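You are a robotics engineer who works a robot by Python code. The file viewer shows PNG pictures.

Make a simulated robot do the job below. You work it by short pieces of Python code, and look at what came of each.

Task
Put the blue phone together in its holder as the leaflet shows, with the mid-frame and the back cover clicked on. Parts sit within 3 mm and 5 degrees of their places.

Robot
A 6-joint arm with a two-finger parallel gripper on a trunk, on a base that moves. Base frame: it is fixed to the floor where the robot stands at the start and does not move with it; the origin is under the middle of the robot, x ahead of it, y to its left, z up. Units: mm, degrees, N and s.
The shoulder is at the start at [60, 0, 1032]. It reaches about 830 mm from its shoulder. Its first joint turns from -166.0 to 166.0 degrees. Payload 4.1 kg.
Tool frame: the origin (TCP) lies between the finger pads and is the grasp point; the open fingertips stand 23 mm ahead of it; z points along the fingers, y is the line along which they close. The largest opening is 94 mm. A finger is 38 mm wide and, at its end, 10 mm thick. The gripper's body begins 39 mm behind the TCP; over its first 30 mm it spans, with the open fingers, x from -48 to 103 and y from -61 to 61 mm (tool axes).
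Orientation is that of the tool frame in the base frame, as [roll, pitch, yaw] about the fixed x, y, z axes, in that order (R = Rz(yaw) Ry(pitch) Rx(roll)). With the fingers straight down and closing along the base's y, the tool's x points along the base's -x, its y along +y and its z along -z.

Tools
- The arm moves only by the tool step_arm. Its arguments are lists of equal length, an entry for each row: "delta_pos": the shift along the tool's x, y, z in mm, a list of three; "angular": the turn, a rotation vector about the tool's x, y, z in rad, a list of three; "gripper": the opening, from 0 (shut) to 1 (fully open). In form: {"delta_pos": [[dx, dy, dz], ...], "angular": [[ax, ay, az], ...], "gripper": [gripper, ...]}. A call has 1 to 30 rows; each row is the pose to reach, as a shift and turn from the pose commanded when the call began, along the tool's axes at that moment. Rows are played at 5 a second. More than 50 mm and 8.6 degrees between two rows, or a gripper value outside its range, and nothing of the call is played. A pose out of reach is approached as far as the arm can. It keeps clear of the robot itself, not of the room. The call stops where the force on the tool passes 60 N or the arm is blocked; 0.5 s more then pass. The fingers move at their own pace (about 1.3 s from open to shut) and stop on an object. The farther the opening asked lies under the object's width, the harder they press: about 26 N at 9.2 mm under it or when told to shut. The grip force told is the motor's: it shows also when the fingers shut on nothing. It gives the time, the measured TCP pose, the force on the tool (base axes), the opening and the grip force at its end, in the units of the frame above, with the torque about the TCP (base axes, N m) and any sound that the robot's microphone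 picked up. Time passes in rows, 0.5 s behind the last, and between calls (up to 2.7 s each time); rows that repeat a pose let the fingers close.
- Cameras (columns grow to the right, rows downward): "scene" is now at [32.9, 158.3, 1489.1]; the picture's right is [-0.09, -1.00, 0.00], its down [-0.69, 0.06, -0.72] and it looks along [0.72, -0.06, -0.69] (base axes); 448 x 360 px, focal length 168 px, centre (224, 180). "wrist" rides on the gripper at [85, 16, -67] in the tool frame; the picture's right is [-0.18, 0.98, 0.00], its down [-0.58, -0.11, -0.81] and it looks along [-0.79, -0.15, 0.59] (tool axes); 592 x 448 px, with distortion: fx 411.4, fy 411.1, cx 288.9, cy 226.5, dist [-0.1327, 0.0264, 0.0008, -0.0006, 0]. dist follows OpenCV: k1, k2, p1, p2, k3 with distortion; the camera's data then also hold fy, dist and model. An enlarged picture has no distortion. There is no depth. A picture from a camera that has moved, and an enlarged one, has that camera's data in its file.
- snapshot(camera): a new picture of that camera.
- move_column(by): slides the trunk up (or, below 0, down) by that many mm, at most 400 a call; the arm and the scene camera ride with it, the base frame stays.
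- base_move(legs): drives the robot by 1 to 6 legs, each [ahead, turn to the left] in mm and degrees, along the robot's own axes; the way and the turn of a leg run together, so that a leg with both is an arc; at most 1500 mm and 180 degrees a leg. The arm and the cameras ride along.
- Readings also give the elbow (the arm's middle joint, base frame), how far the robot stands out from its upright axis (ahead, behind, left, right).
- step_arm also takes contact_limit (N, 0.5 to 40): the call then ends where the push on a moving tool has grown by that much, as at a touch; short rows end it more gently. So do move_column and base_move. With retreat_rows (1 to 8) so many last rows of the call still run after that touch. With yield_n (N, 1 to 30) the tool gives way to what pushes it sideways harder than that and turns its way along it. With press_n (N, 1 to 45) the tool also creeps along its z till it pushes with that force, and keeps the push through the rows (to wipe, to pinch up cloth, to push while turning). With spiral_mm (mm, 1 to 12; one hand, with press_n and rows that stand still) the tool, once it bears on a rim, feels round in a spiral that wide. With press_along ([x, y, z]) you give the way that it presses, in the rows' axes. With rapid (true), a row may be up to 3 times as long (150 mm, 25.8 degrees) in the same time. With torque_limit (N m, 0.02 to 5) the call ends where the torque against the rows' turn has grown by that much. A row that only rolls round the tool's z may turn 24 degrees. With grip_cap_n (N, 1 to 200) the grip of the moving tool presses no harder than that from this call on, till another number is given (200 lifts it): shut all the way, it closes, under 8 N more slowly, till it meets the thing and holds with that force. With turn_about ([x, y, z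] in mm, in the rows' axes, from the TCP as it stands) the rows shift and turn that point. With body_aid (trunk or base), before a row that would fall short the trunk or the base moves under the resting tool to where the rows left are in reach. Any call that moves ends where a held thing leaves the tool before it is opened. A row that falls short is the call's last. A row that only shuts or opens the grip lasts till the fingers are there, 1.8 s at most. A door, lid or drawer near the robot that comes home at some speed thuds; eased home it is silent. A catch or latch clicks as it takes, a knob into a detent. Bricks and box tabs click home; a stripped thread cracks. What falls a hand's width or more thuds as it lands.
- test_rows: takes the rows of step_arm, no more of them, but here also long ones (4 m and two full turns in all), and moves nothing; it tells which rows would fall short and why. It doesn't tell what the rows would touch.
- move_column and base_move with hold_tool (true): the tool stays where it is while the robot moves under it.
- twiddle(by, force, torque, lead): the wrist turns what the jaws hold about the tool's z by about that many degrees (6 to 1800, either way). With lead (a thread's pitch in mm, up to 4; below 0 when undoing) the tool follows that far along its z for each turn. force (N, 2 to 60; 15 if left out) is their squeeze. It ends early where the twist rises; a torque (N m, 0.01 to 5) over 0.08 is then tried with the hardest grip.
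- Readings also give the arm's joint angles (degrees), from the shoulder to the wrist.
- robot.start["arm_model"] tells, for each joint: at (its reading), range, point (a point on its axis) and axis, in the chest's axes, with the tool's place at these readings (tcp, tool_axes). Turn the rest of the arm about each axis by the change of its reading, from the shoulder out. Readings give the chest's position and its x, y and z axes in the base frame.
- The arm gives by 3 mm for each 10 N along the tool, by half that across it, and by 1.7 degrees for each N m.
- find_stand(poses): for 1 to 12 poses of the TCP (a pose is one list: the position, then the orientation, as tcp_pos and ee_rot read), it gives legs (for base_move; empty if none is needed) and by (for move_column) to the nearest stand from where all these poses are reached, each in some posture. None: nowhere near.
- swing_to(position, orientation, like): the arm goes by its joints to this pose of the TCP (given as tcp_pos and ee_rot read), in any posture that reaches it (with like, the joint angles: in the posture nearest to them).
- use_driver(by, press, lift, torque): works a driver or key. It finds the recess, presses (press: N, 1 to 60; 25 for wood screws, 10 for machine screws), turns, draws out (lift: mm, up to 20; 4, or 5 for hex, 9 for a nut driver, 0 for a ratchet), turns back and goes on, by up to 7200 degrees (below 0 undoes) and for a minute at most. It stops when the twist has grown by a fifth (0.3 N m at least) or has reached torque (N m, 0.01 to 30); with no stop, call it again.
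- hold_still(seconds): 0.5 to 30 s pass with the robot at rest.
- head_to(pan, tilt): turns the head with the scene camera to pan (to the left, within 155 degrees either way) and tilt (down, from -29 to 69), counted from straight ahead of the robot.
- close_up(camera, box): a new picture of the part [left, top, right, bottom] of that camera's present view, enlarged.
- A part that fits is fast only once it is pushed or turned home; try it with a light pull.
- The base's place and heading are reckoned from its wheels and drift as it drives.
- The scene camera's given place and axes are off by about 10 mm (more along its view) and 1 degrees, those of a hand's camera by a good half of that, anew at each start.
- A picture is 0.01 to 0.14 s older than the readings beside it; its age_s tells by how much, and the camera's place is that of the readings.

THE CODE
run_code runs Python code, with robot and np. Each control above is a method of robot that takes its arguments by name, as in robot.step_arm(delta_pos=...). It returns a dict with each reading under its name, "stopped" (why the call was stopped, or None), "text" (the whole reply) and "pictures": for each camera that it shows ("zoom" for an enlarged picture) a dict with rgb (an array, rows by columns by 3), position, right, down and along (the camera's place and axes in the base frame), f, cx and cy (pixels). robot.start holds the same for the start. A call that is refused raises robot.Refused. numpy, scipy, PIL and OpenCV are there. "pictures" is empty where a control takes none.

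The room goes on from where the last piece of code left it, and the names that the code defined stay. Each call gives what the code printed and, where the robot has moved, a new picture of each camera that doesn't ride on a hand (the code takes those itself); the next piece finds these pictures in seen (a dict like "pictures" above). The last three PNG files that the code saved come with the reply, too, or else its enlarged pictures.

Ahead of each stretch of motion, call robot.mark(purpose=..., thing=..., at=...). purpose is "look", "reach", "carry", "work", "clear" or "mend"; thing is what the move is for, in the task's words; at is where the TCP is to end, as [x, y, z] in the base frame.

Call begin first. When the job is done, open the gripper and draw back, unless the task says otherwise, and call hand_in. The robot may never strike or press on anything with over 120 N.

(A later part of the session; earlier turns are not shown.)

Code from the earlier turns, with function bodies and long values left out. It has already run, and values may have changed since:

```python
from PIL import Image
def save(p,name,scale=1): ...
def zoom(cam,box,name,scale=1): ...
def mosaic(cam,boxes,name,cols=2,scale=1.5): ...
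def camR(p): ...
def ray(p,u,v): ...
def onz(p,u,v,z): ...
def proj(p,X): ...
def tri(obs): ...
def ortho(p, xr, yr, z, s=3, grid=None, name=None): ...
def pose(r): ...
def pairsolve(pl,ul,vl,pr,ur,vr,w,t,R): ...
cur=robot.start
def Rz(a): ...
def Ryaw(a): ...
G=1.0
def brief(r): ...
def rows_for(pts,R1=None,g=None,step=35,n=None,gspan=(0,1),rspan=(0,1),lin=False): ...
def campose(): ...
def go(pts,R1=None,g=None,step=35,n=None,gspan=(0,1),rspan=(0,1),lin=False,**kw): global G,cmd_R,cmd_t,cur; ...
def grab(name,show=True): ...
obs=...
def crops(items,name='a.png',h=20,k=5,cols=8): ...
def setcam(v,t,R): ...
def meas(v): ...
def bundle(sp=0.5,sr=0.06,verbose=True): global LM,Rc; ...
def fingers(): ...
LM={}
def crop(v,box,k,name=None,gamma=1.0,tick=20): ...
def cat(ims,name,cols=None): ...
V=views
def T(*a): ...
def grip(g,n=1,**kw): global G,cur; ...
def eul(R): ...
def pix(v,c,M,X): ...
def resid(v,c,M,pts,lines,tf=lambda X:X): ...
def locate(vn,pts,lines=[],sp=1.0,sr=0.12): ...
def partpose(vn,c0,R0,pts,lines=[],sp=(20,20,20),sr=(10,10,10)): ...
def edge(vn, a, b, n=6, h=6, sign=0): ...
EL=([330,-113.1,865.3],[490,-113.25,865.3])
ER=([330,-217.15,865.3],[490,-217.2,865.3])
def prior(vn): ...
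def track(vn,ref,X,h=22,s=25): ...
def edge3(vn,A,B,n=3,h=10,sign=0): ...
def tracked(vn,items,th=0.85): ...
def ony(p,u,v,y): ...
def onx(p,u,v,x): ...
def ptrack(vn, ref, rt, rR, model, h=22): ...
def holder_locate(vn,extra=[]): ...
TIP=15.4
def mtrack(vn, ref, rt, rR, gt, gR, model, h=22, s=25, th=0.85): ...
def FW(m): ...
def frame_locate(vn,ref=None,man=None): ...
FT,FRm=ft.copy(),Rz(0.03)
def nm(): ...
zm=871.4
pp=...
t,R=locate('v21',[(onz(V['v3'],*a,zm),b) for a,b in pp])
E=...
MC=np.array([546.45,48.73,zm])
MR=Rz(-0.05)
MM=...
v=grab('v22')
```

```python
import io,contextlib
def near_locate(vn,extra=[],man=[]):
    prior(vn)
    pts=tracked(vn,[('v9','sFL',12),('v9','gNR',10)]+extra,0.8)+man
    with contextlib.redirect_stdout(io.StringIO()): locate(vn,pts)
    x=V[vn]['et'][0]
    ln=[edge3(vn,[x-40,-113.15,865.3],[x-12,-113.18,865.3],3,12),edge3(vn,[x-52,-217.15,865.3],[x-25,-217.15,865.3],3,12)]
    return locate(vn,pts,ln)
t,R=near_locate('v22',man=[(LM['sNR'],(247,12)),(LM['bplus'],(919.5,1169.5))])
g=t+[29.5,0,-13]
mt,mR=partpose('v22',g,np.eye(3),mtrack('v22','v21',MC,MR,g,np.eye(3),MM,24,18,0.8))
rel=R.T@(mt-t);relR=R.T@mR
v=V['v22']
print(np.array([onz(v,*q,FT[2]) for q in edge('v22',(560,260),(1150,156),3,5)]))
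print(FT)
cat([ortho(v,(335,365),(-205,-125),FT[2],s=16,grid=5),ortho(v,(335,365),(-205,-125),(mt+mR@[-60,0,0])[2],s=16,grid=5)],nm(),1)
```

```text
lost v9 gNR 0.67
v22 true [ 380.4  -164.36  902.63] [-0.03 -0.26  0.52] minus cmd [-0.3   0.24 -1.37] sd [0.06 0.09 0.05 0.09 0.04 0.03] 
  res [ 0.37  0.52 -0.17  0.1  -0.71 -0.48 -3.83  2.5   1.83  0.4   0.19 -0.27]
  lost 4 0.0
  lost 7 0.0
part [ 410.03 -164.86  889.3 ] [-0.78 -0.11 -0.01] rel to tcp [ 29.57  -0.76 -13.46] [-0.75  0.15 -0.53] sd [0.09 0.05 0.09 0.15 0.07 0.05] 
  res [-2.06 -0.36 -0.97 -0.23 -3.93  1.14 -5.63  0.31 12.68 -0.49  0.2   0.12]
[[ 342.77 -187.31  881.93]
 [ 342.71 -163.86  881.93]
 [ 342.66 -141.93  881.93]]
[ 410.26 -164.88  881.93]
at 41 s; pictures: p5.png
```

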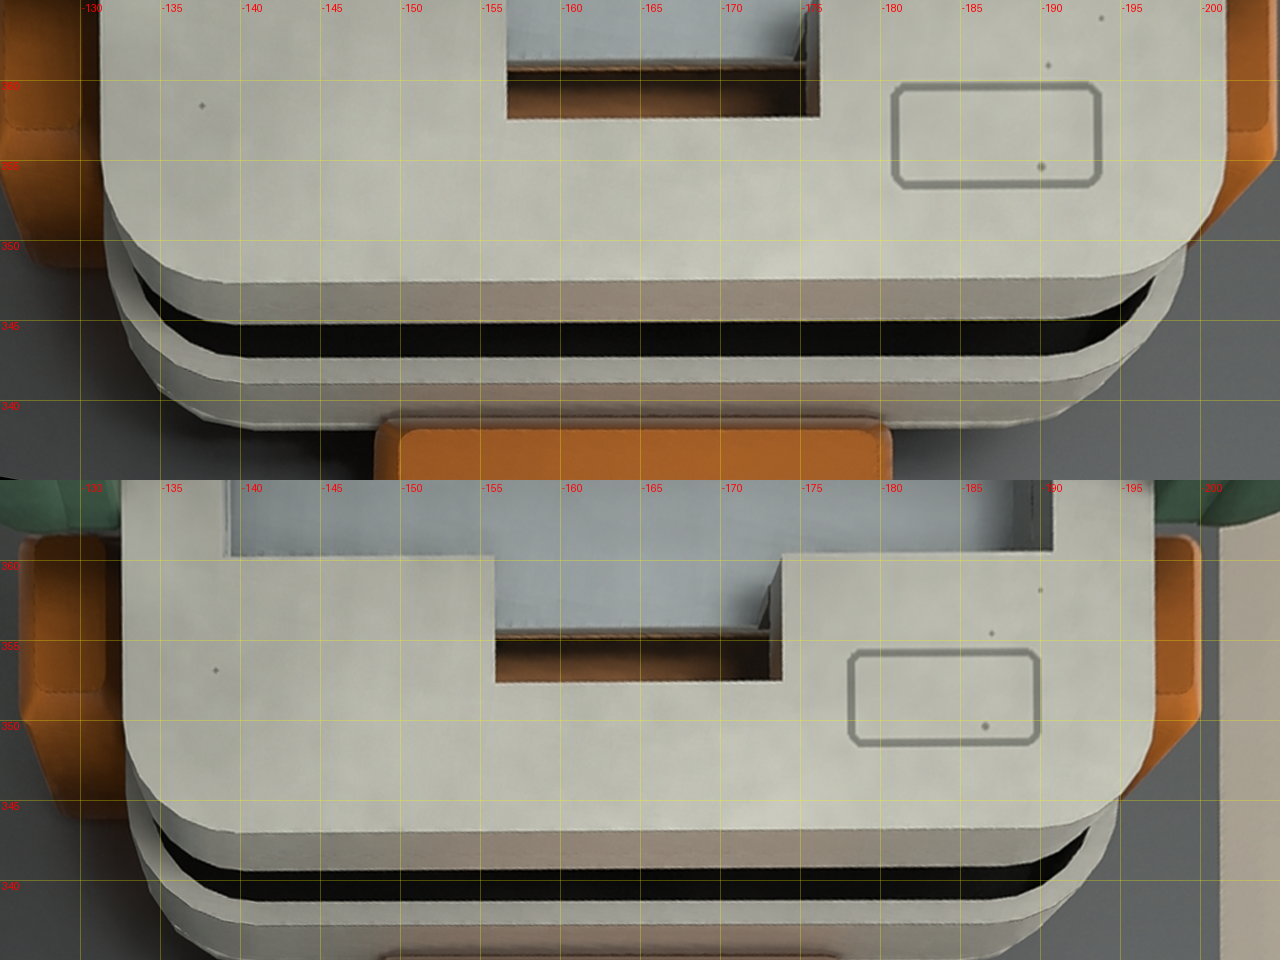

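```python
t,R=locate('v22',tracked('v22',[('v9','sFL',12)],0.8)+[(LM['sNR'],(247,12)),(LM['bplus'],(919.5,1169.5))],[(*EL,edge('v22',(1493,20),(1437,390),4,3)),(*ER,edge('v22',(152,18),(420,420),4,4))])
c21=[(598.5,506.5),(791,842.5),(807.5,887.5),(843,947.5),(935,988),(1228,795.5),(1219.5,335),(591,394.5),(1148.5,971.3),(761,400),(987,362.5),(1094,992)]
MM={i:MR.T@(onz(V['v21'],*uv,zm)-MC) for i,uv in enumerate(c21)}
pts=mtrack('v22','v21',MC,MR,mt,np.eye(3),MM,9,12,0.8)
mt,mR=partpose('v22',mt,np.eye(3),pts)
rel=R.T@(mt-t);relR=R.T@mR
print(np.array([onz(V['v22'],*q,FT[2]) for q in edge('v22',(560,260),(1150,156),3,5)]))
```

```text
v22 true [ 380.4  -164.18  902.85] [-0.08 -0.18  0.43] minus cmd [-0.3   0.42 -1.15] sd [0.06 0.09 0.05 0.09 0.04 0.03] 
  res [ 0.44  0.36 -0.45  0.23  0.01 -0.21 -0.02  0.15 -0.18 -0.26  0.45  0.32 -0.06 -0.19]
part [ 410.15 -164.35  889.35] [-0.34 -0.06  0.31] rel to tcp [ 29.7   -0.38 -13.6 ] [-0.26  0.12 -0.13] sd [0.08 0.03 0.07 0.1  0.06 0.03] 
  res [-0.25 -0.05 -0.12  0.15 -0.27  0.06 -0.32  0.1   2.38 -0.22 -0.37  0.2   0.12  0.    0.02 -0.13 -0.82  0.04  0.12  0.04  0.08 -0.07 -0.5  -0.05]
[[ 342.88 -187.22  881.93]
 [ 342.84 -163.69  881.93]
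 [ 342.81 -141.7   881.93]]
at 41 s; pictures: none, as the robot has not moved
```

```python
for k,uv in dict(gN1=(628,183),gN2=(1026,112),gN3=(577,37),gN4=(1361,294)).items(): LM[k]=onz(V['v22'],*uv,878.4)
def near_locate(vn):
    prior(vn)
    pts=tracked(vn,[('v22','sFL',12),('v22','gN1',10),('v22','gN2',10),('v22','gN3',10,14),('v22','gN4',10)],0.8)
    with contextlib.redirect_stdout(io.StringIO()): locate(vn,pts)
    x=V[vn]['et'][0]
    ln=[edge3(vn,[x-40,-113.15,865.3],[x-12,-113.18,865.3],3,3),edge3(vn,[x-52,-217.15,865.3],[x-25,-217.15,865.3],3,4)]
    return locate(vn,pts,ln)
go([[380.7,-164.85,901.2]],Ryaw(-0.05),n=3,lin=True,contact_limit=3)
v=grab('v23',show=False)
t,R=near_locate('v23');print(t+R@rel,eul(R@relR))
Image.fromarray(v['rgb'][:1100,400:1500]).save(nm())
```

```text
t 42.2 tcp [380.4, -165.5, 901.7] rot [-179.9, 0.2, 180.0] F [0.9, -0.7, -0.2] T [0.01, 0.03, -0.01] w 63.9 gf 11.9 stop None
   ["joints allow a turn about the tool's z of: [200.0, -140.0]"]
   cmd [ 380.7  -164.85  901.2 ] cam-based [ 380.39 -164.47  900.3 ]
  lost v22 sFL 0.53
  lost v22 gN4 0.73
v23 true [ 380.49 -165.    900.71] [-0.16 -0.29 -0.06] minus cmd [-0.21 -0.15 -0.49] sd [0.05 0.07 0.09 0.06 0.11 0.07] 
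  res [-0.26 -0.03  0.38  0.3   0.07 -0.26 -1.22  0.81  0.34  0.29 -0.18 -0.15]
[ 410.26 -165.44  887.27] [-0.42 -0.17 -0.18]
at 42 s; pictures: scene, p6.png
```

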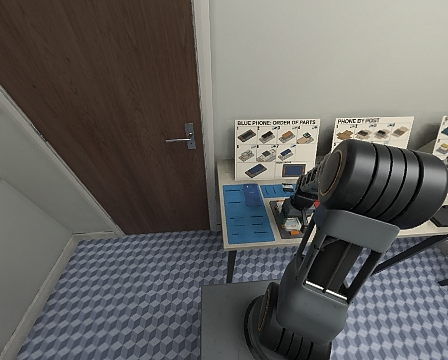

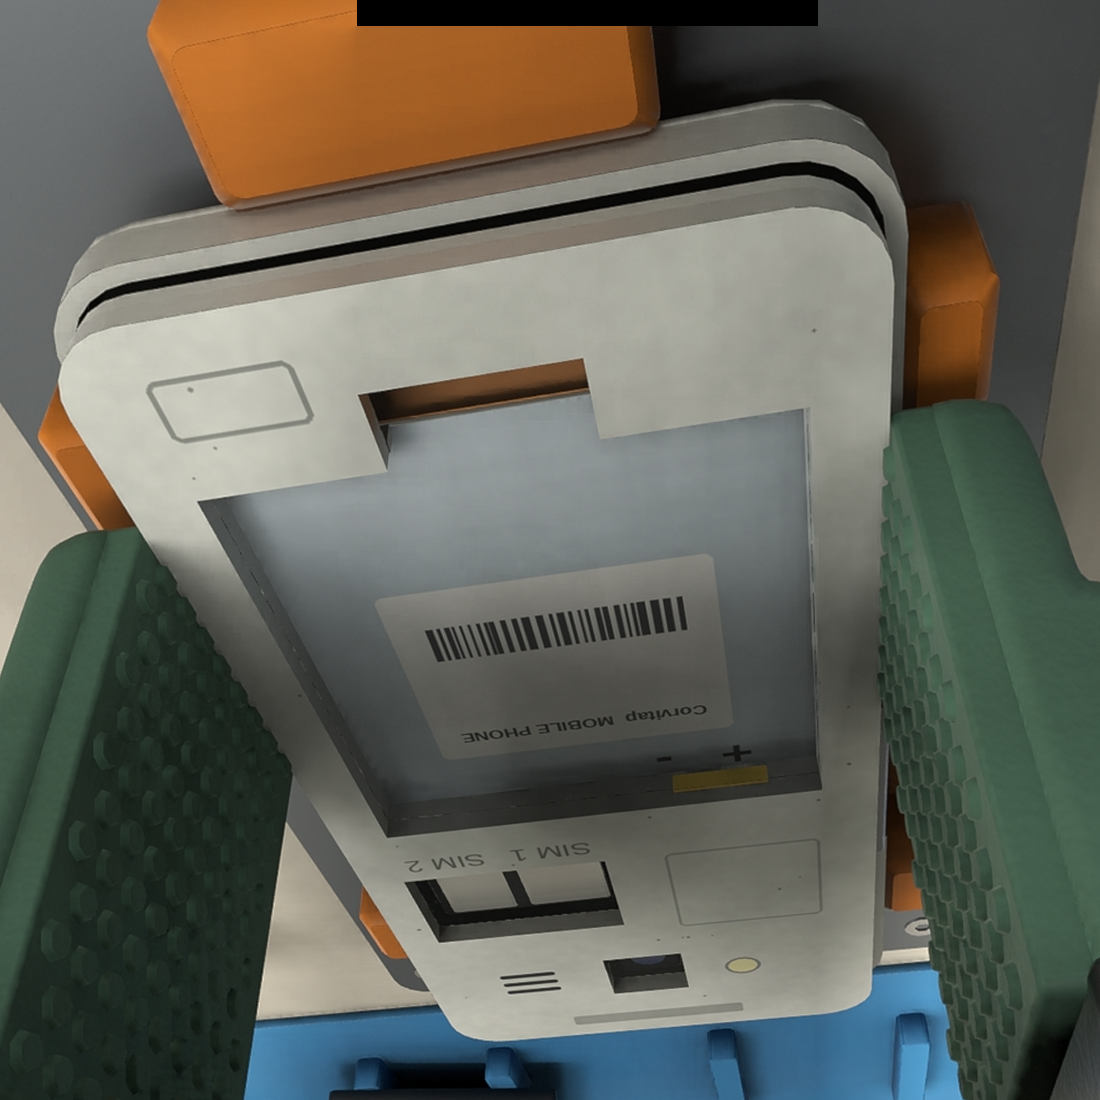

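```python
v=V['v23']
print(np.array([onz(v,*q,FT[2]) for q in edge('v23',(1306,260),(1302,395),3,4)+edge('v23',(1285,865),(1282,940),2,3)]))
mt=t+R@rel;mR=R@relR
print([mt+mR@[x,32.25,0] for x in(-58,0,58)])
cat([crop('v23',(1240,700,1340,1010),3.5,gamma=.7),crop('v23',(1200,120,1340,430),3.5,gamma=.7),crop('v23',(430,220,570,530),3.5,gamma=.7)],nm())
```

```text
[[ 352.44 -131.16  881.93]
 [ 358.49 -131.12  881.93]
 [ 365.16 -131.12  881.93]
 [ 443.28 -130.99  881.93]
 [ 465.21 -131.    881.93]]
[array([ 352.37, -133.01,  886.86]), array([ 410.37, -133.19,  887.03]), array([ 468.37, -133.38,  887.21])]
at 42 s; pictures: p7.png
```

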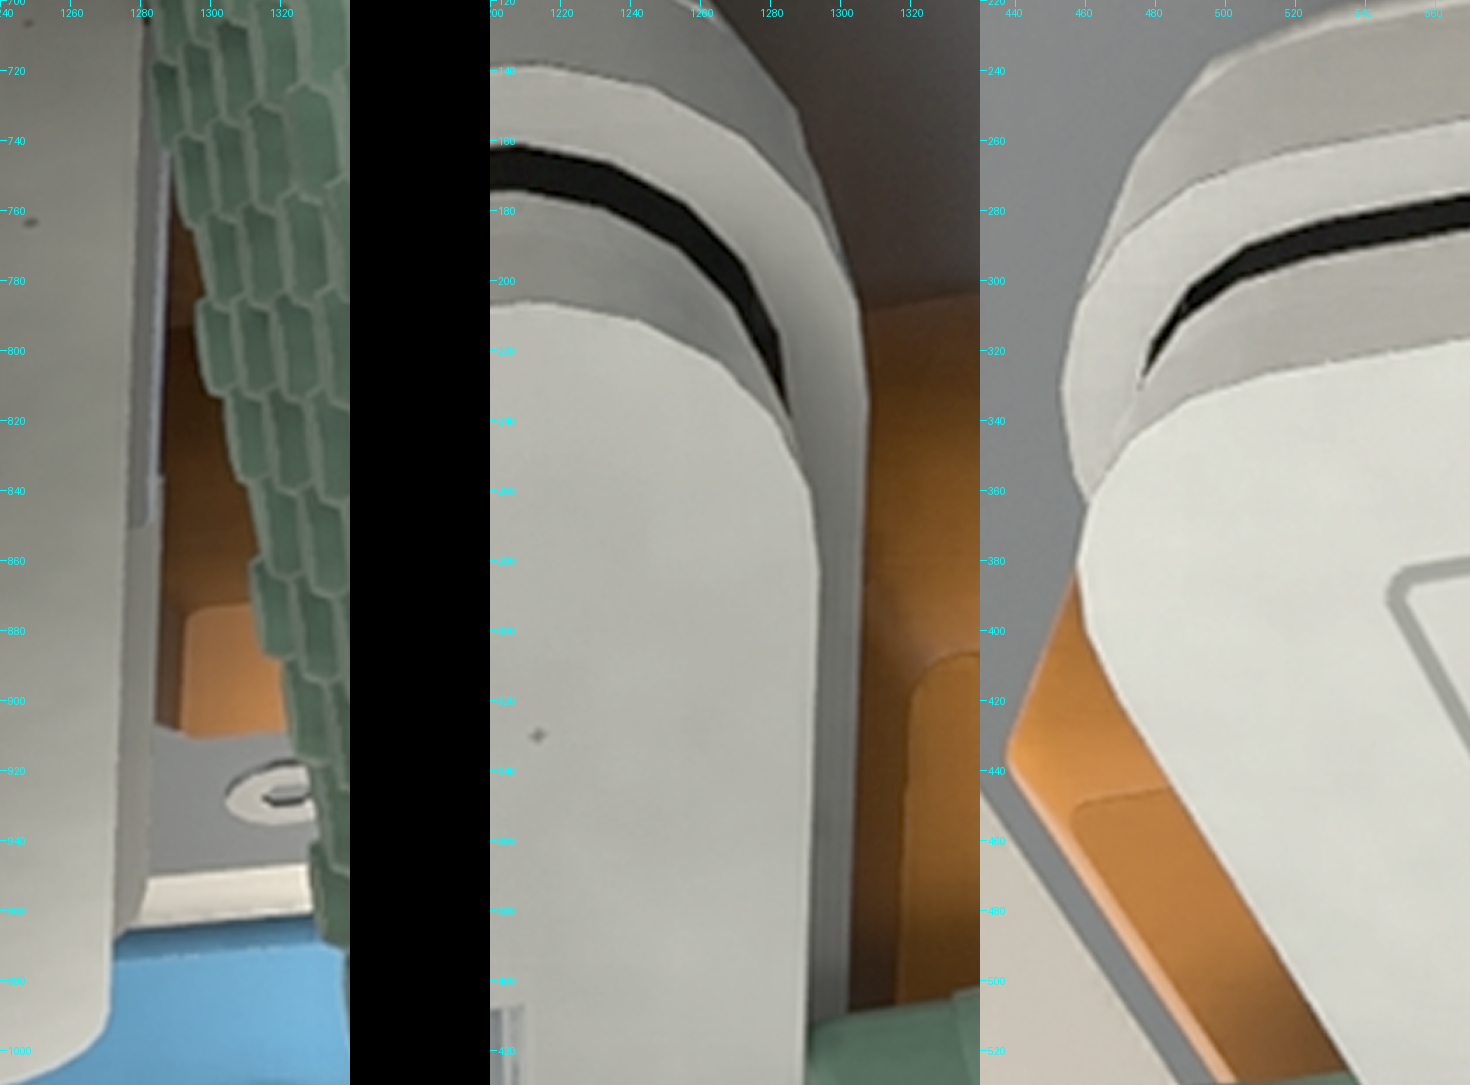

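```python
go([[380.7,-164.85,897.6]],Ryaw(0.2),n=6,lin=True,rspan=(0,0.17),contact_limit=4)
v=grab('v24',show=False)
t,R=near_locate('v24');print(t+R@rel,eul(R@relR))
mt,mR=partpose('v24',t+R@rel,np.eye(3),mtrack('v24','v21',MC,MR,t+R@rel,np.eye(3),MM,9,12,0.8))
Image.fromarray(v['rgb'][:1100,400:1500]).save(nm())
```

```text
t 44.2 tcp [378.9, -164.2, 899.1] rot [-179.9, 0.1, 180.0] F [0.2, 0.0, 0.2] T [-0.03, 0.03, -0.02] w 63.9 gf 12.0 stop stopped in row 6: the force on the tool changed by as much as was asked; the commanded pose now lies on the row's line, as far along as the tool got
   ["joints allow a turn about the tool's z of: [200.0, -140.0]", 'heard: snap', "stopped in row 6: the force on the tool changed by as much as was asked; the commanded pose now lies on the row's line, as far along as the tool got"]
   cmd [ 380.7  -164.85  897.6 ] cam-based [ 380.86 -164.2   898.5 ]
  lost v22 sFL 0.47
  lost v22 gN1 0.73
  lost v22 gN4 0.74
v24 true [ 380.68 -164.84  898.37] [-0.15 -0.22 -0.07] minus cmd [ 0.8  -0.63 -0.43] sd [0.05 0.07 0.09 0.06 0.11 0.08] 
  res [ 0.43  0.11 -0.16 -0.08 -0.69  0.42  0.03  0.21  0.06 -0.34]
[ 410.44 -165.28  884.89] [-0.41 -0.11 -0.19]
part [ 410.43 -165.15  884.89] [-0.29 -0.1  -0.03] rel to tcp [ 29.7   -0.25 -13.59] [-0.14  0.12  0.04] sd [0.08 0.03 0.07 0.1  0.06 0.03] 
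  res [ 0.14  0.09  1.19 -0.08  1.24 -0.3   1.34 -0.18 -6.65  0.5   0.94  0.13 -0.24 -0.31 -0.06  0.21  1.03 -0.11 -0.06  0.18 -0.43 -0.01  1.37 -0.19]
at 44 s; pictures: scene, p8.png
```

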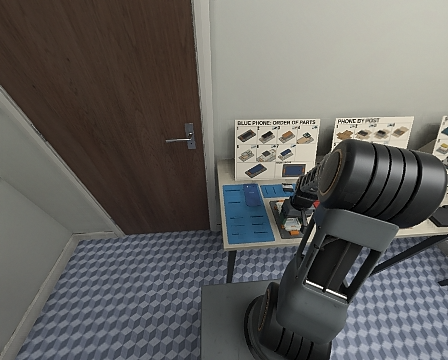

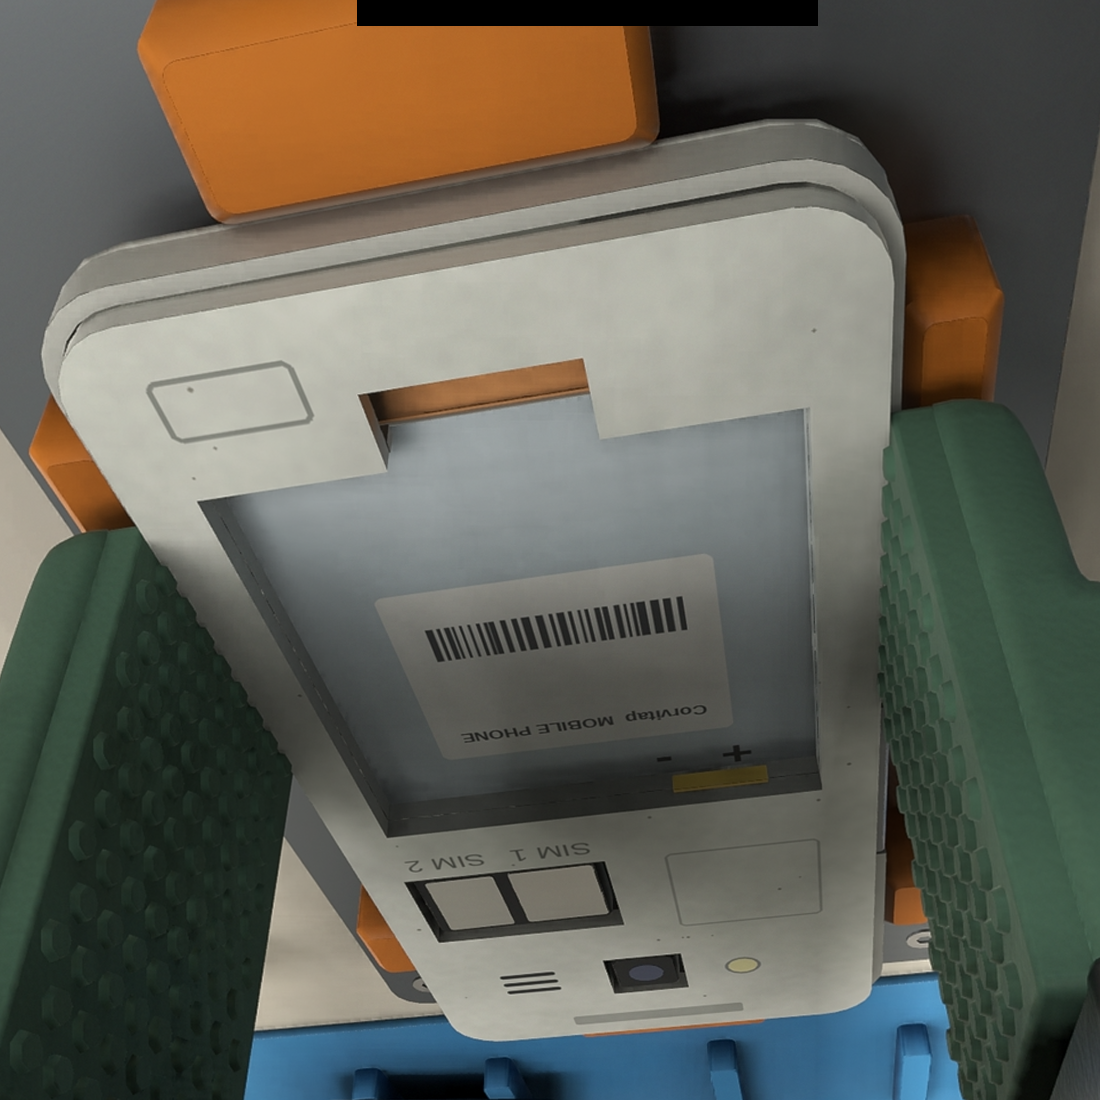

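```python
cmd_t=np.array([380.7,-164.85,898.6])
robot.mark(purpose='work',thing='mid-frame',at=[380.7,-164.85,898])
def press(f,n=8,**kw):
    global cur
    cur=robot.step_arm(delta_pos=[[0,0,0]]*n,angular=[[0,0,0]]*n,gripper=[G]*n,press_n=f,**kw);brief(cur);return cur
go([[380.7,-164.85,894.6]],n=4)
v=grab('v25',show=False)
V['v25']['ct']=np.array([380.7,-164.85,898.3])
t,R=near_locate('v25');print(t+R@rel,eul(R@relR))
Image.fromarray(v['rgb'][:1100,400:1500]).save(nm())
```

```text
t 45.0 tcp [378.9, -164.2, 898.7] rot [-179.9, 0.3, -179.8] F [-0.6, 0.9, 8.3] T [0.04, -0.06, -0.09] w 63.9 gf 12.3 stop None
   ["joints allow a turn about the tool's z of: [200.0, -140.0]"]
   cmd [ 380.7  -164.85  894.6 ] cam-based [ 380.36 -165.3   897.5 ]
  lost v22 sFL 0.73
  lost v22 gN1 0.73
  lost v22 gN3 0.78
  lost v22 gN4 0.71
v25 true [ 380.69 -164.88  898.  ] [-0.12 -0.4   0.22] minus cmd [-0.01 -0.03 -0.3 ] sd [0.08 0.09 0.09 0.08 0.11 0.09] 
  res [ 0.07 -0.01 -0.18  0.15 -0.03  0.18 -0.02 -0.22]
[ 410.49 -165.17  884.62] [-0.38 -0.29  0.09]
at 45 s; pictures: scene, p9.png
```

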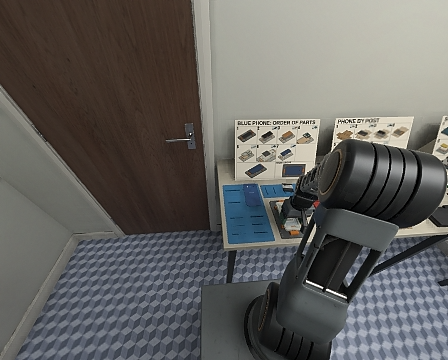

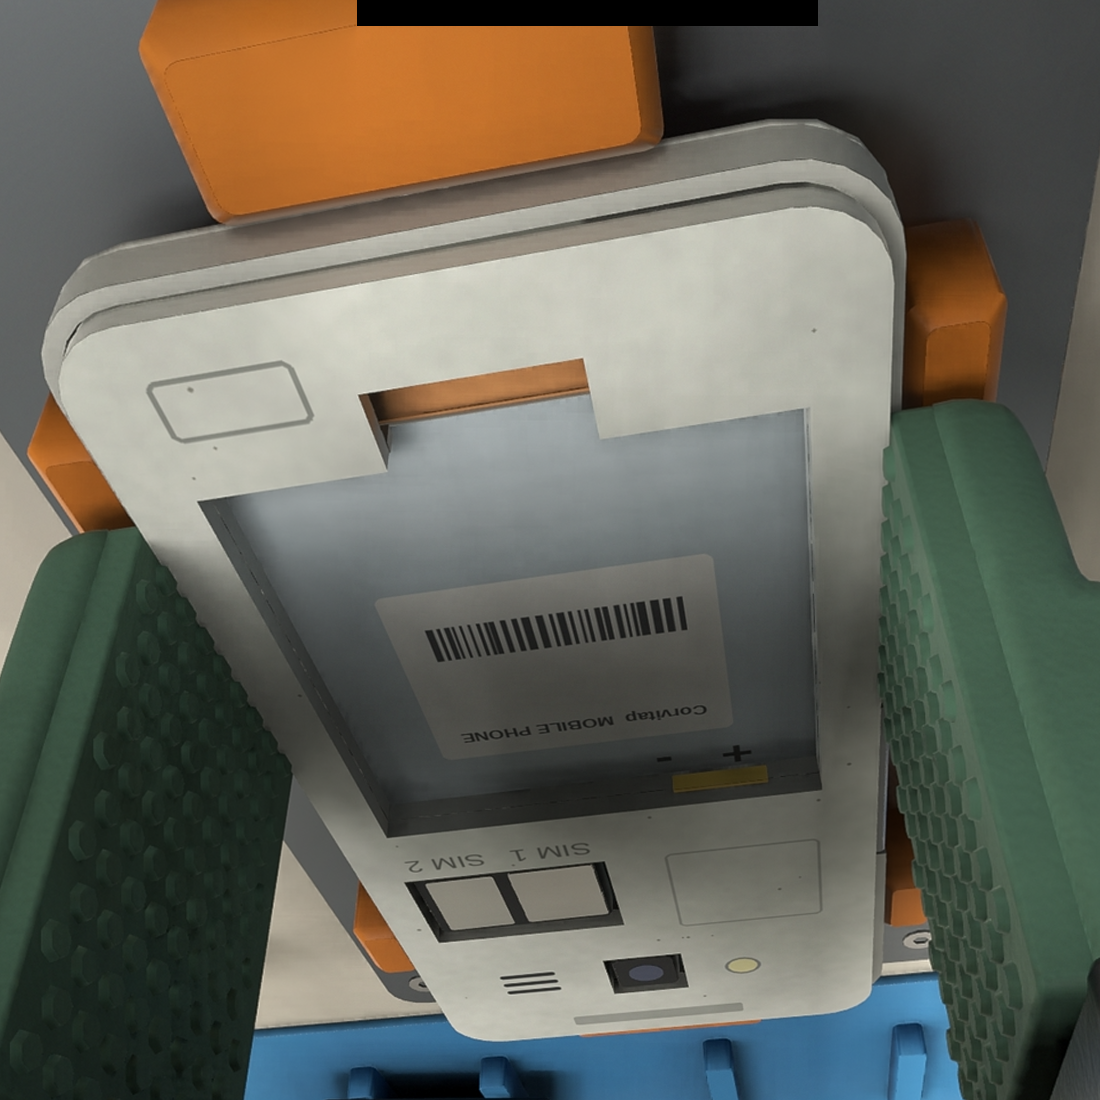

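```python
go([[380.7,-164.85,900.4]],n=4)
v=grab('v26',show=False)
t,R=near_locate('v26');print(t+R@rel,eul(R@relR))
Image.fromarray(v['rgb'][:1100,400:1500]).save(nm())
```

```text
t 46.0 tcp [378.3, -164.6, 900.0] rot [-179.9, 0.0, -179.7] F [-0.1, -1.5, -1.1] T [-0.01, 0.05, -0.1] w 63.9 gf 12.4 stop None
   ["joints allow a turn about the tool's z of: [200.0, -140.0]"]
   cmd [ 380.7  -164.85  900.4 ] cam-based [ 379.76 -164.7   901.1 ]
  lost v22 gN1 0.0
  lost v22 gN3 0.78
  lost v22 gN4 0.76
v26 true [ 380.61 -164.81  899.45] [-0.13 -0.07  0.29] minus cmd [-0.09  0.04 -0.95] sd [0.07 0.07 0.06 0.07 0.06 0.05] 
  res [ 0.41  0.05  0.14  0.01  0.2  -0.14 -0.49  0.33 -0.02 -0.37]
[ 410.33 -165.06  885.89] [-0.39  0.05  0.17]
at 46 s; pictures: scene, p10.png
```

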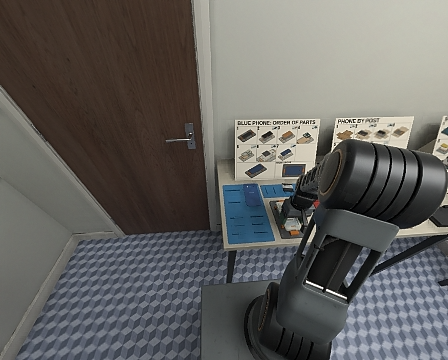

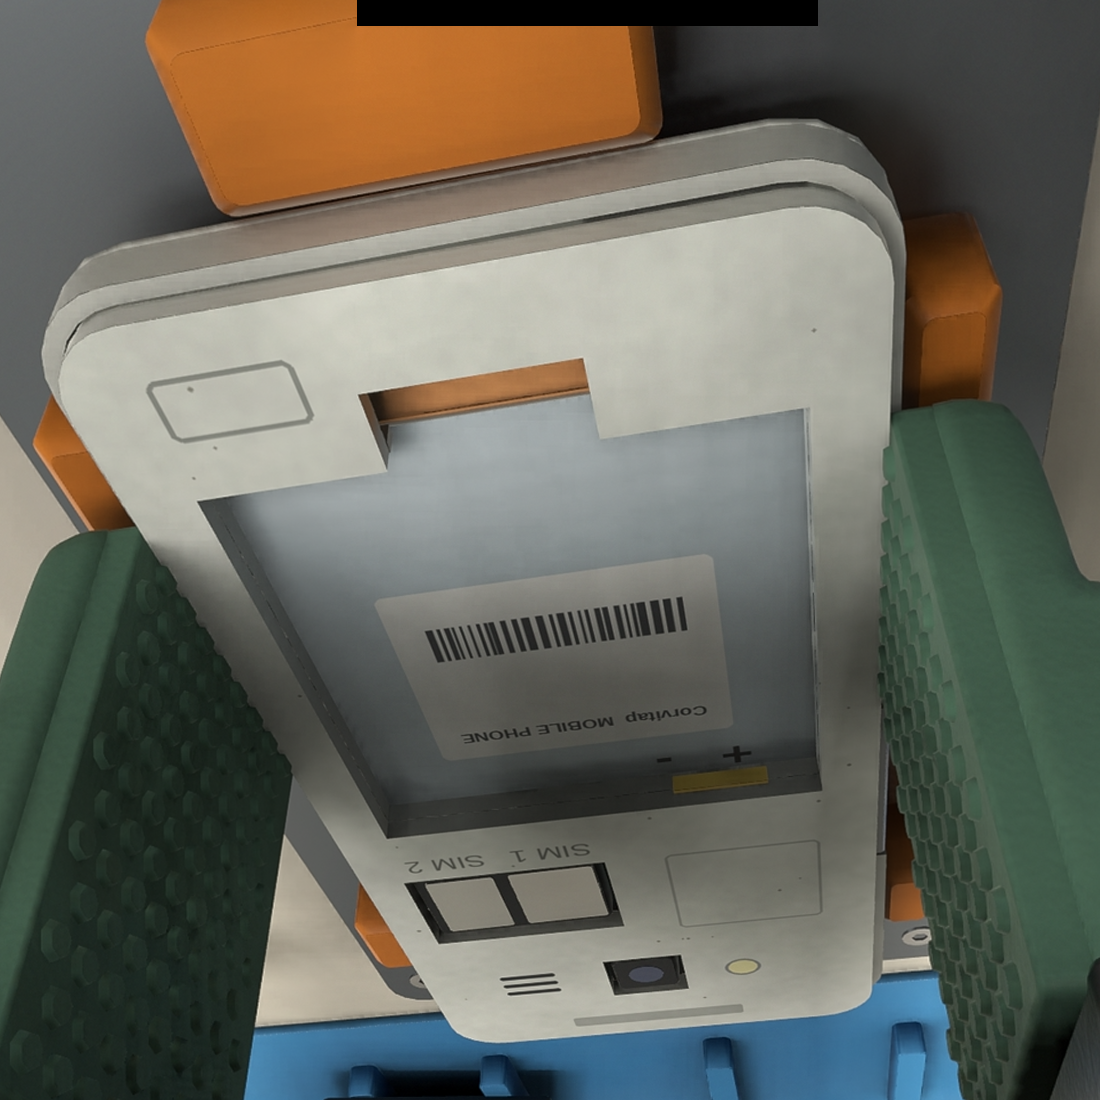

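```python
go([[380.7,-164.85,898.2]],n=2)
robot.mark(purpose='clear',thing='mid-frame',at=[380.7,-164.85,910])
grip(71/94)
v=grab('v27',show=False)
t,R=near_locate('v27')
MM.pop(4,None)
mt,mR=partpose('v27',t+R@rel,np.eye(3),mtrack('v27','v21',MC,MR,t+R@rel,np.eye(3),MM,9,12,0.8))
MT,MRm=mt.copy(),mR.copy()
zB=LM['bplus'][2];print(zB,T('v20',863.5,1095.5,'v2',645,1121),T('v20',863.5,1095.5,'v0',*obs['v0']['bplus']))
cat([ortho(V['v20'],(530,615),(-270,-185),zB,s=9,grid=10),ortho(V['v0'],(530,615),(-270,-185),zB,s=9,grid=10)],nm())
```

```text
t 46.7 tcp [379.8, -166.0, 899.6] rot [-179.9, 0.1, -179.7] F [-0.2, 0.8, -0.7] T [0.03, 0.07, -0.09] w 63.9 gf 11.9 stop None
   ["joints allow a turn about the tool's z of: [200.0, -140.0]"]
   cmd [ 380.7  -164.85  898.2 ] cam-based [ 381.36 -165.4   898.7 ]
t 47.6 tcp [379.8, -166.0, 899.5] rot [-179.9, 0.1, -179.7] F [0.0, -0.1, -0.9] T [0.02, -0.01, 0.0] w 70.7 gf 0.1 stop None
   ['mean force: [-0.44, -0.14, -0.01]', "joints allow a turn about the tool's z of: [200.0, -140.0]"]
  lost v22 gN1 0.73
  lost v22 gN4 0.69
v27 true [ 380.66 -164.88  898.59] [-0.15 -0.22  0.25] minus cmd [-0.04 -0.03  0.39] sd [0.05 0.06 0.06 0.06 0.05 0.04] 
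  res [ 0.    0.05  0.52  0.4  -0.24 -0.35 -0.85  0.43  0.2   0.25  0.08 -0.33]
part [ 410.36 -165.16  884.82] [-0.14 -0.07  0.06] rel to tcp [ 29.64  -0.37 -13.89] [ 0.01  0.14 -0.19] sd [0.08 0.03 0.07 0.1  0.06 0.04] 
  res [-0.19 -0.08  0.3  -0.03  0.1   0.07  0.27  0.03 -0.01  0.03  0.1  -0.07 -0.   -0.01 -0.71  0.09 -0.    0.04 -0.06  0.03  0.2  -0.07]
869.2662968984208 (array([ 602.54, -213.65,  869.22]), [0.07, 0.07]) (array([ 601.77, -213.56,  869.47]), [0.17, 0.17])
at 48 s; pictures: scene, p11.png
```

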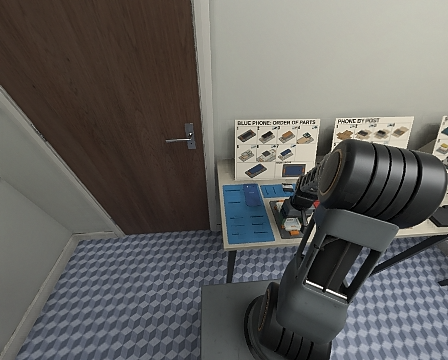

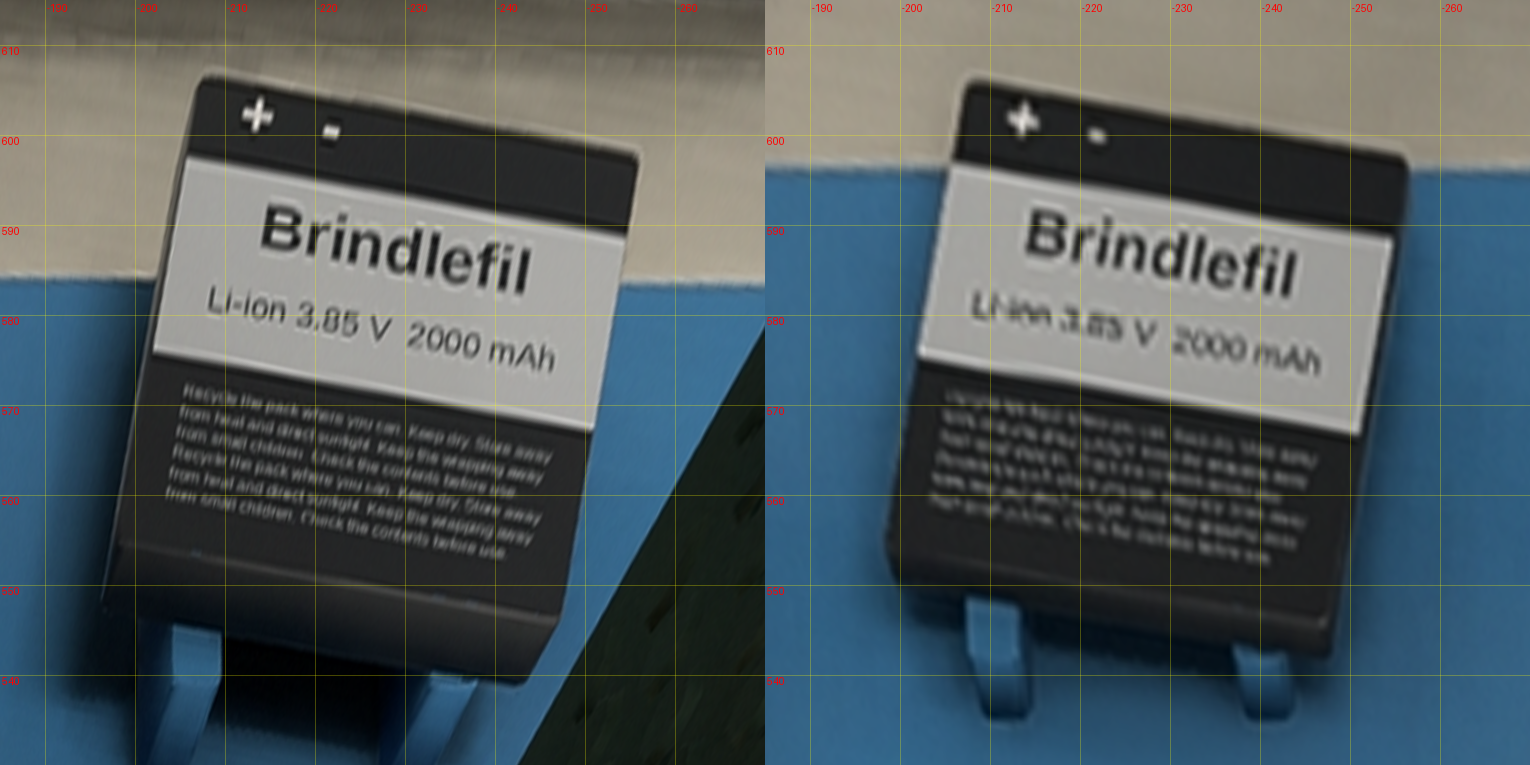

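```python
robot.mark(purpose='reach',thing='battery',at=[574.5,-226.7,882.7])
go([[384,-165,912],[470,-180,926],[562,-220,914],[574.5,-226.6,891]],Ryaw(-9.8),g=62/94,gspan=(0.25,0.8),rspan=(0.15,0.9))
go([[574.5,-226.6,883.1]],n=3,lin=True,contact_limit=4)
v=grab('v28');prior('v28')
```

```text
t 50.0 tcp [572.2, -225.4, 890.9] rot [179.9, 0.1, 170.2] F [0.7, -0.3, 0.3] T [-0.01, 0.02, -0.02] w 63.8 gf 0.0 stop None
   ["joints allow a turn about the tool's z of: [180.0, -150.0]"]
   cmd [ 574.5 -226.6  891. ] cam-based [ 572.14 -227.63  890.7 ]
t 51.1 tcp [572.5, -225.9, 883.8] rot [179.9, 0.1, 170.2] F [-0.5, 0.1, 0.0] T [0.03, 0.0, 0.0] w 63.8 gf 0.0 stop None
   ["joints allow a turn about the tool's z of: [180.0, -150.0]"]
   cmd [ 574.5 -226.6  883.1] cam-based [ 574.14 -226.73  884.3 ]
at 51 s; pictures: scene, v28.png
```

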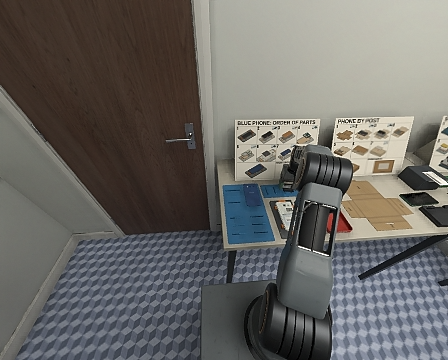

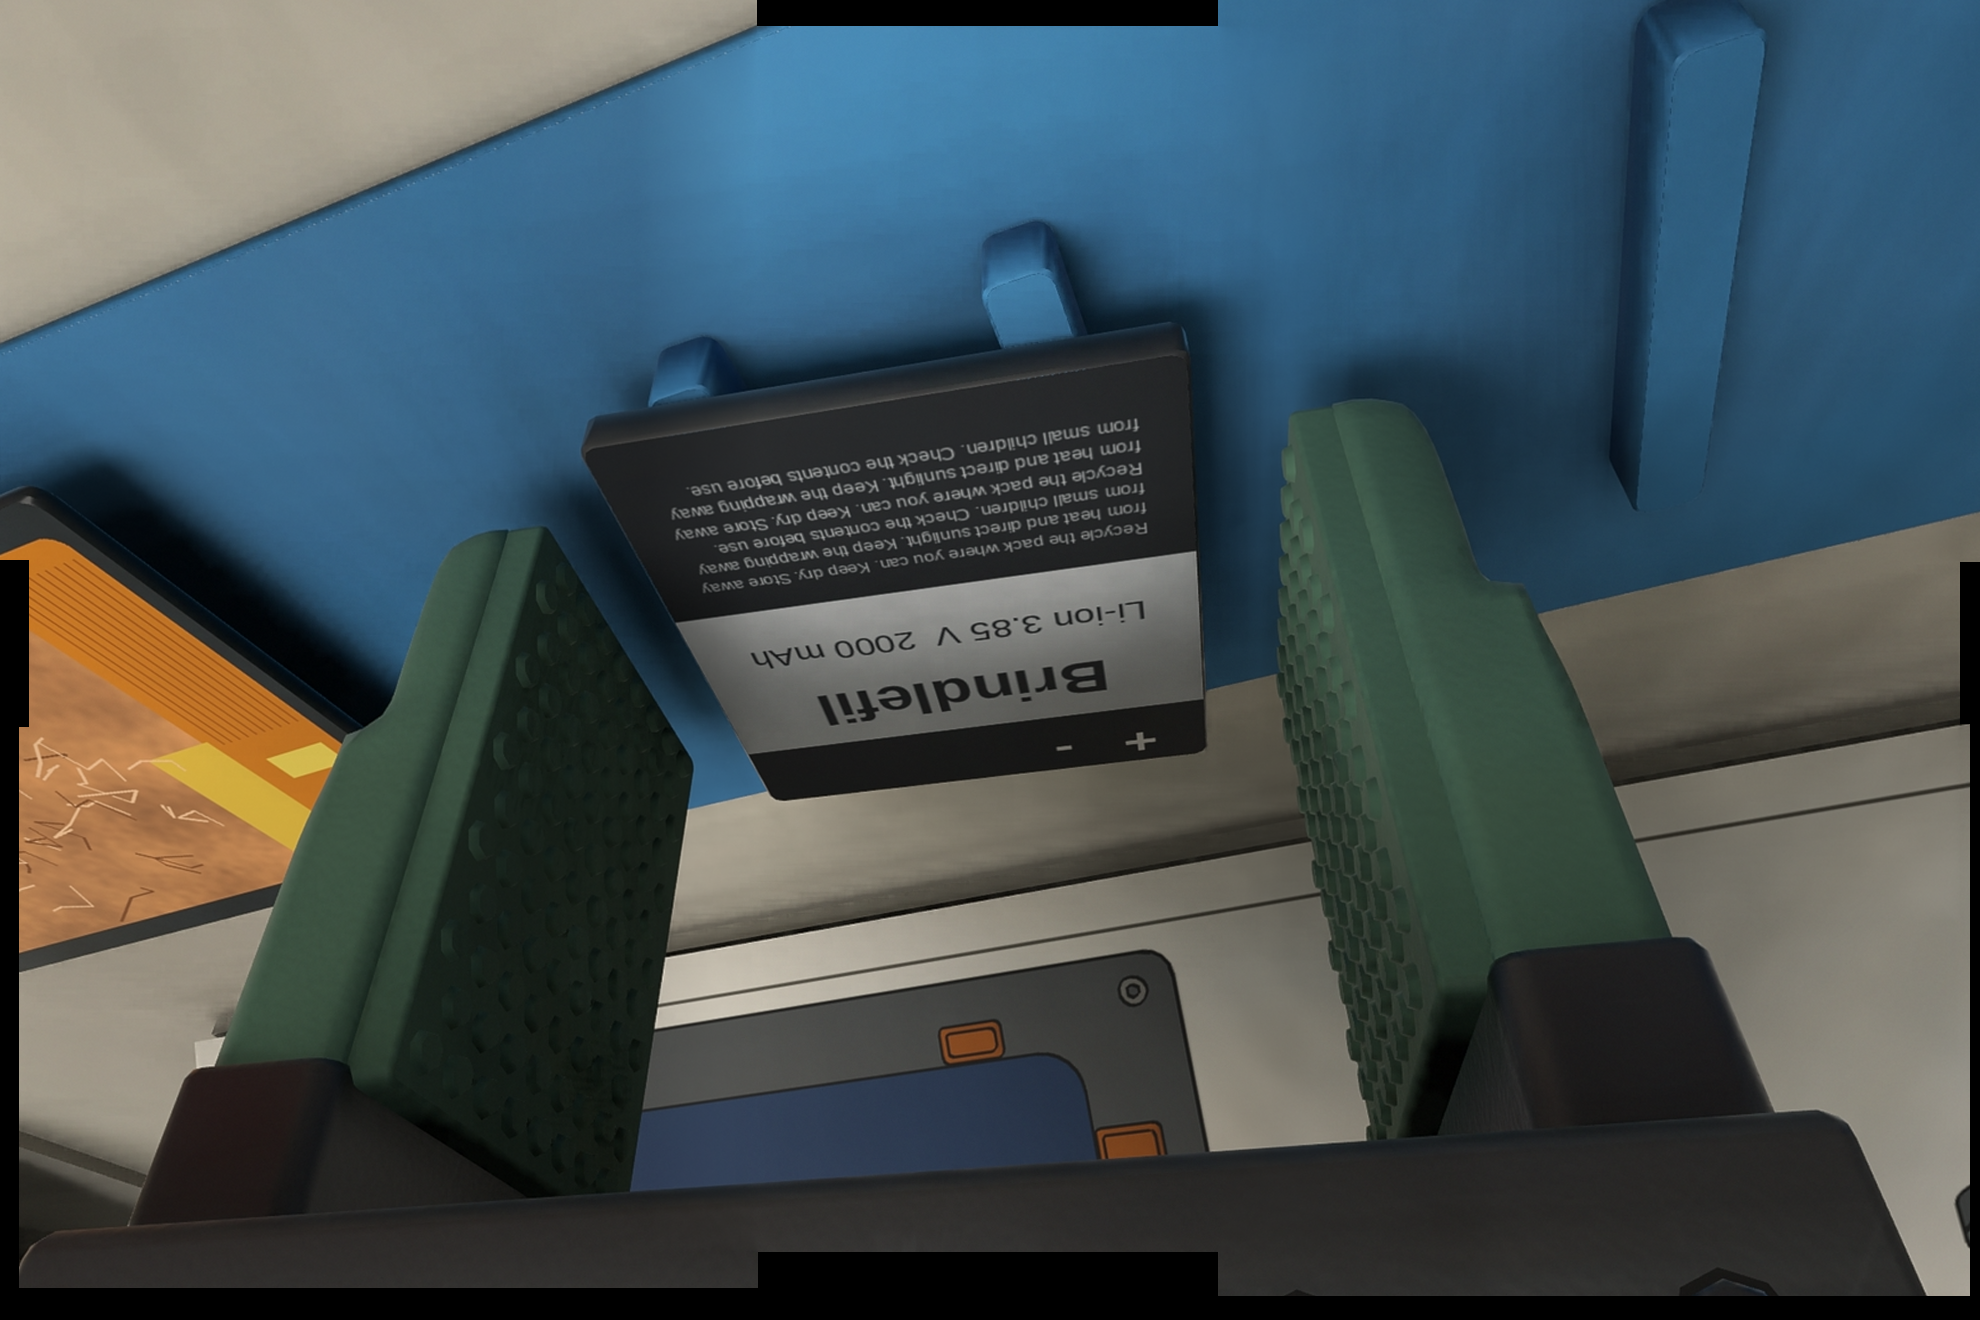

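```python
bpts=[[590,-216,zB],[586,-241,zB],[581.5,-211,zB],[575.5,-243,zB],[561,-207,zB],[555,-238,zB],LM['bplus']]
t,R=locate('v28',tracked('v28',[('v20',np.array(q),30) for q in bpts],0.7))
print('overlap',zB-(t[2]-TIP))
ortho(V['v28'],(540,612),(-263,-191),zB,s=14,grid=10,name=nm())
```

```text
v28 true [ 575.28 -226.26  883.39] [ 0.21 -0.   -9.8 ] minus cmd [0.78 0.34 0.29] sd [0.13 0.06 0.13 0.1  0.1  0.08] 
  res [ 0.34  0.08 -0.04 -0.46  0.17  0.14 -0.39 -0.74 -0.09  1.05 -0.22  0.    0.35 -0.33]
overlap 1.279155556013393
at 51 s; pictures: p12.png
```

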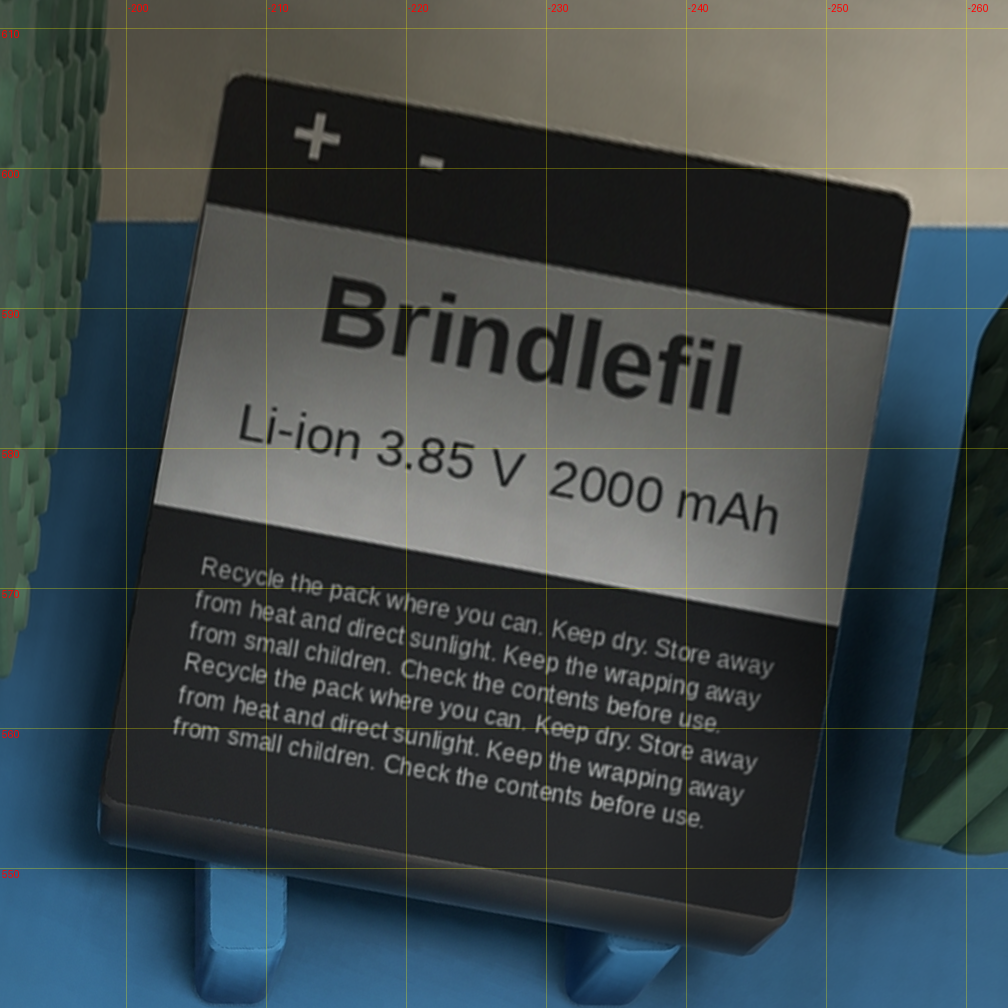

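```python
AC=np.array([576.55,-227.33,zB]);AR=Rz(-10.0)
AM={i:AR.T@(np.array(q)-AC) for i,q in enumerate(bpts)}
WELL=MT+MRm@np.array([-22.3,0.03,0]);print(WELL)
go([[574.5,-226.9,882.1]],g=56/94,n=2)
grip(0.0,grip_cap_n=14)
if 47<cur['grip_width']<52:
    robot.mark(purpose='carry',thing='battery',at=[386.4,-164.9,900.5])
    go([[572,-226,903],[545,-208,924],[470,-176,926],[400,-165.5,920],[386.4,-164.9,907]],Ryaw(0.2),step=35,rspan=(0.1,0.9))
v=grab('v29')
```

```text
[ 388.06 -165.15  884.79]
t 52.1 tcp [573.7, -228.4, 884.5] rot [179.9, 0.1, 170.2] F [-0.7, 0.1, -0.4] T [0.02, -0.03, 0.02] w 55.7 gf 0.1 stop None
   ["joints allow a turn about the tool's z of: [180.0, -150.0]"]
   cmd [ 574.5 -226.9  882.1] cam-based [ 573.84 -226.93  883.1 ]
t 52.9 tcp [573.7, -228.4, 884.5] rot [179.9, 0.1, 170.2] F [-0.3, -0.1, 0.8] T [-0.01, 0.0, 0.04] w 49.8 gf 12.7 stop None
   ['mean force: [0.24, -0.11, -0.07]', "joints allow a turn about the tool's z of: [180.0, -150.0]"]
t 55.3 tcp [384.3, -164.8, 907.4] rot [-179.8, 0.2, -179.6] F [0.1, 0.0, -0.4] T [0.0, -0.04, 0.03] w 49.8 gf 12.2 stop None
   ["joints allow a turn about the tool's z of: [200.0, -140.0]"]
   cmd [ 386.4 -164.9  907. ] cam-based [ 385.66 -164.4   906.7 ]
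at 55 s; pictures: scene, v29.png
```

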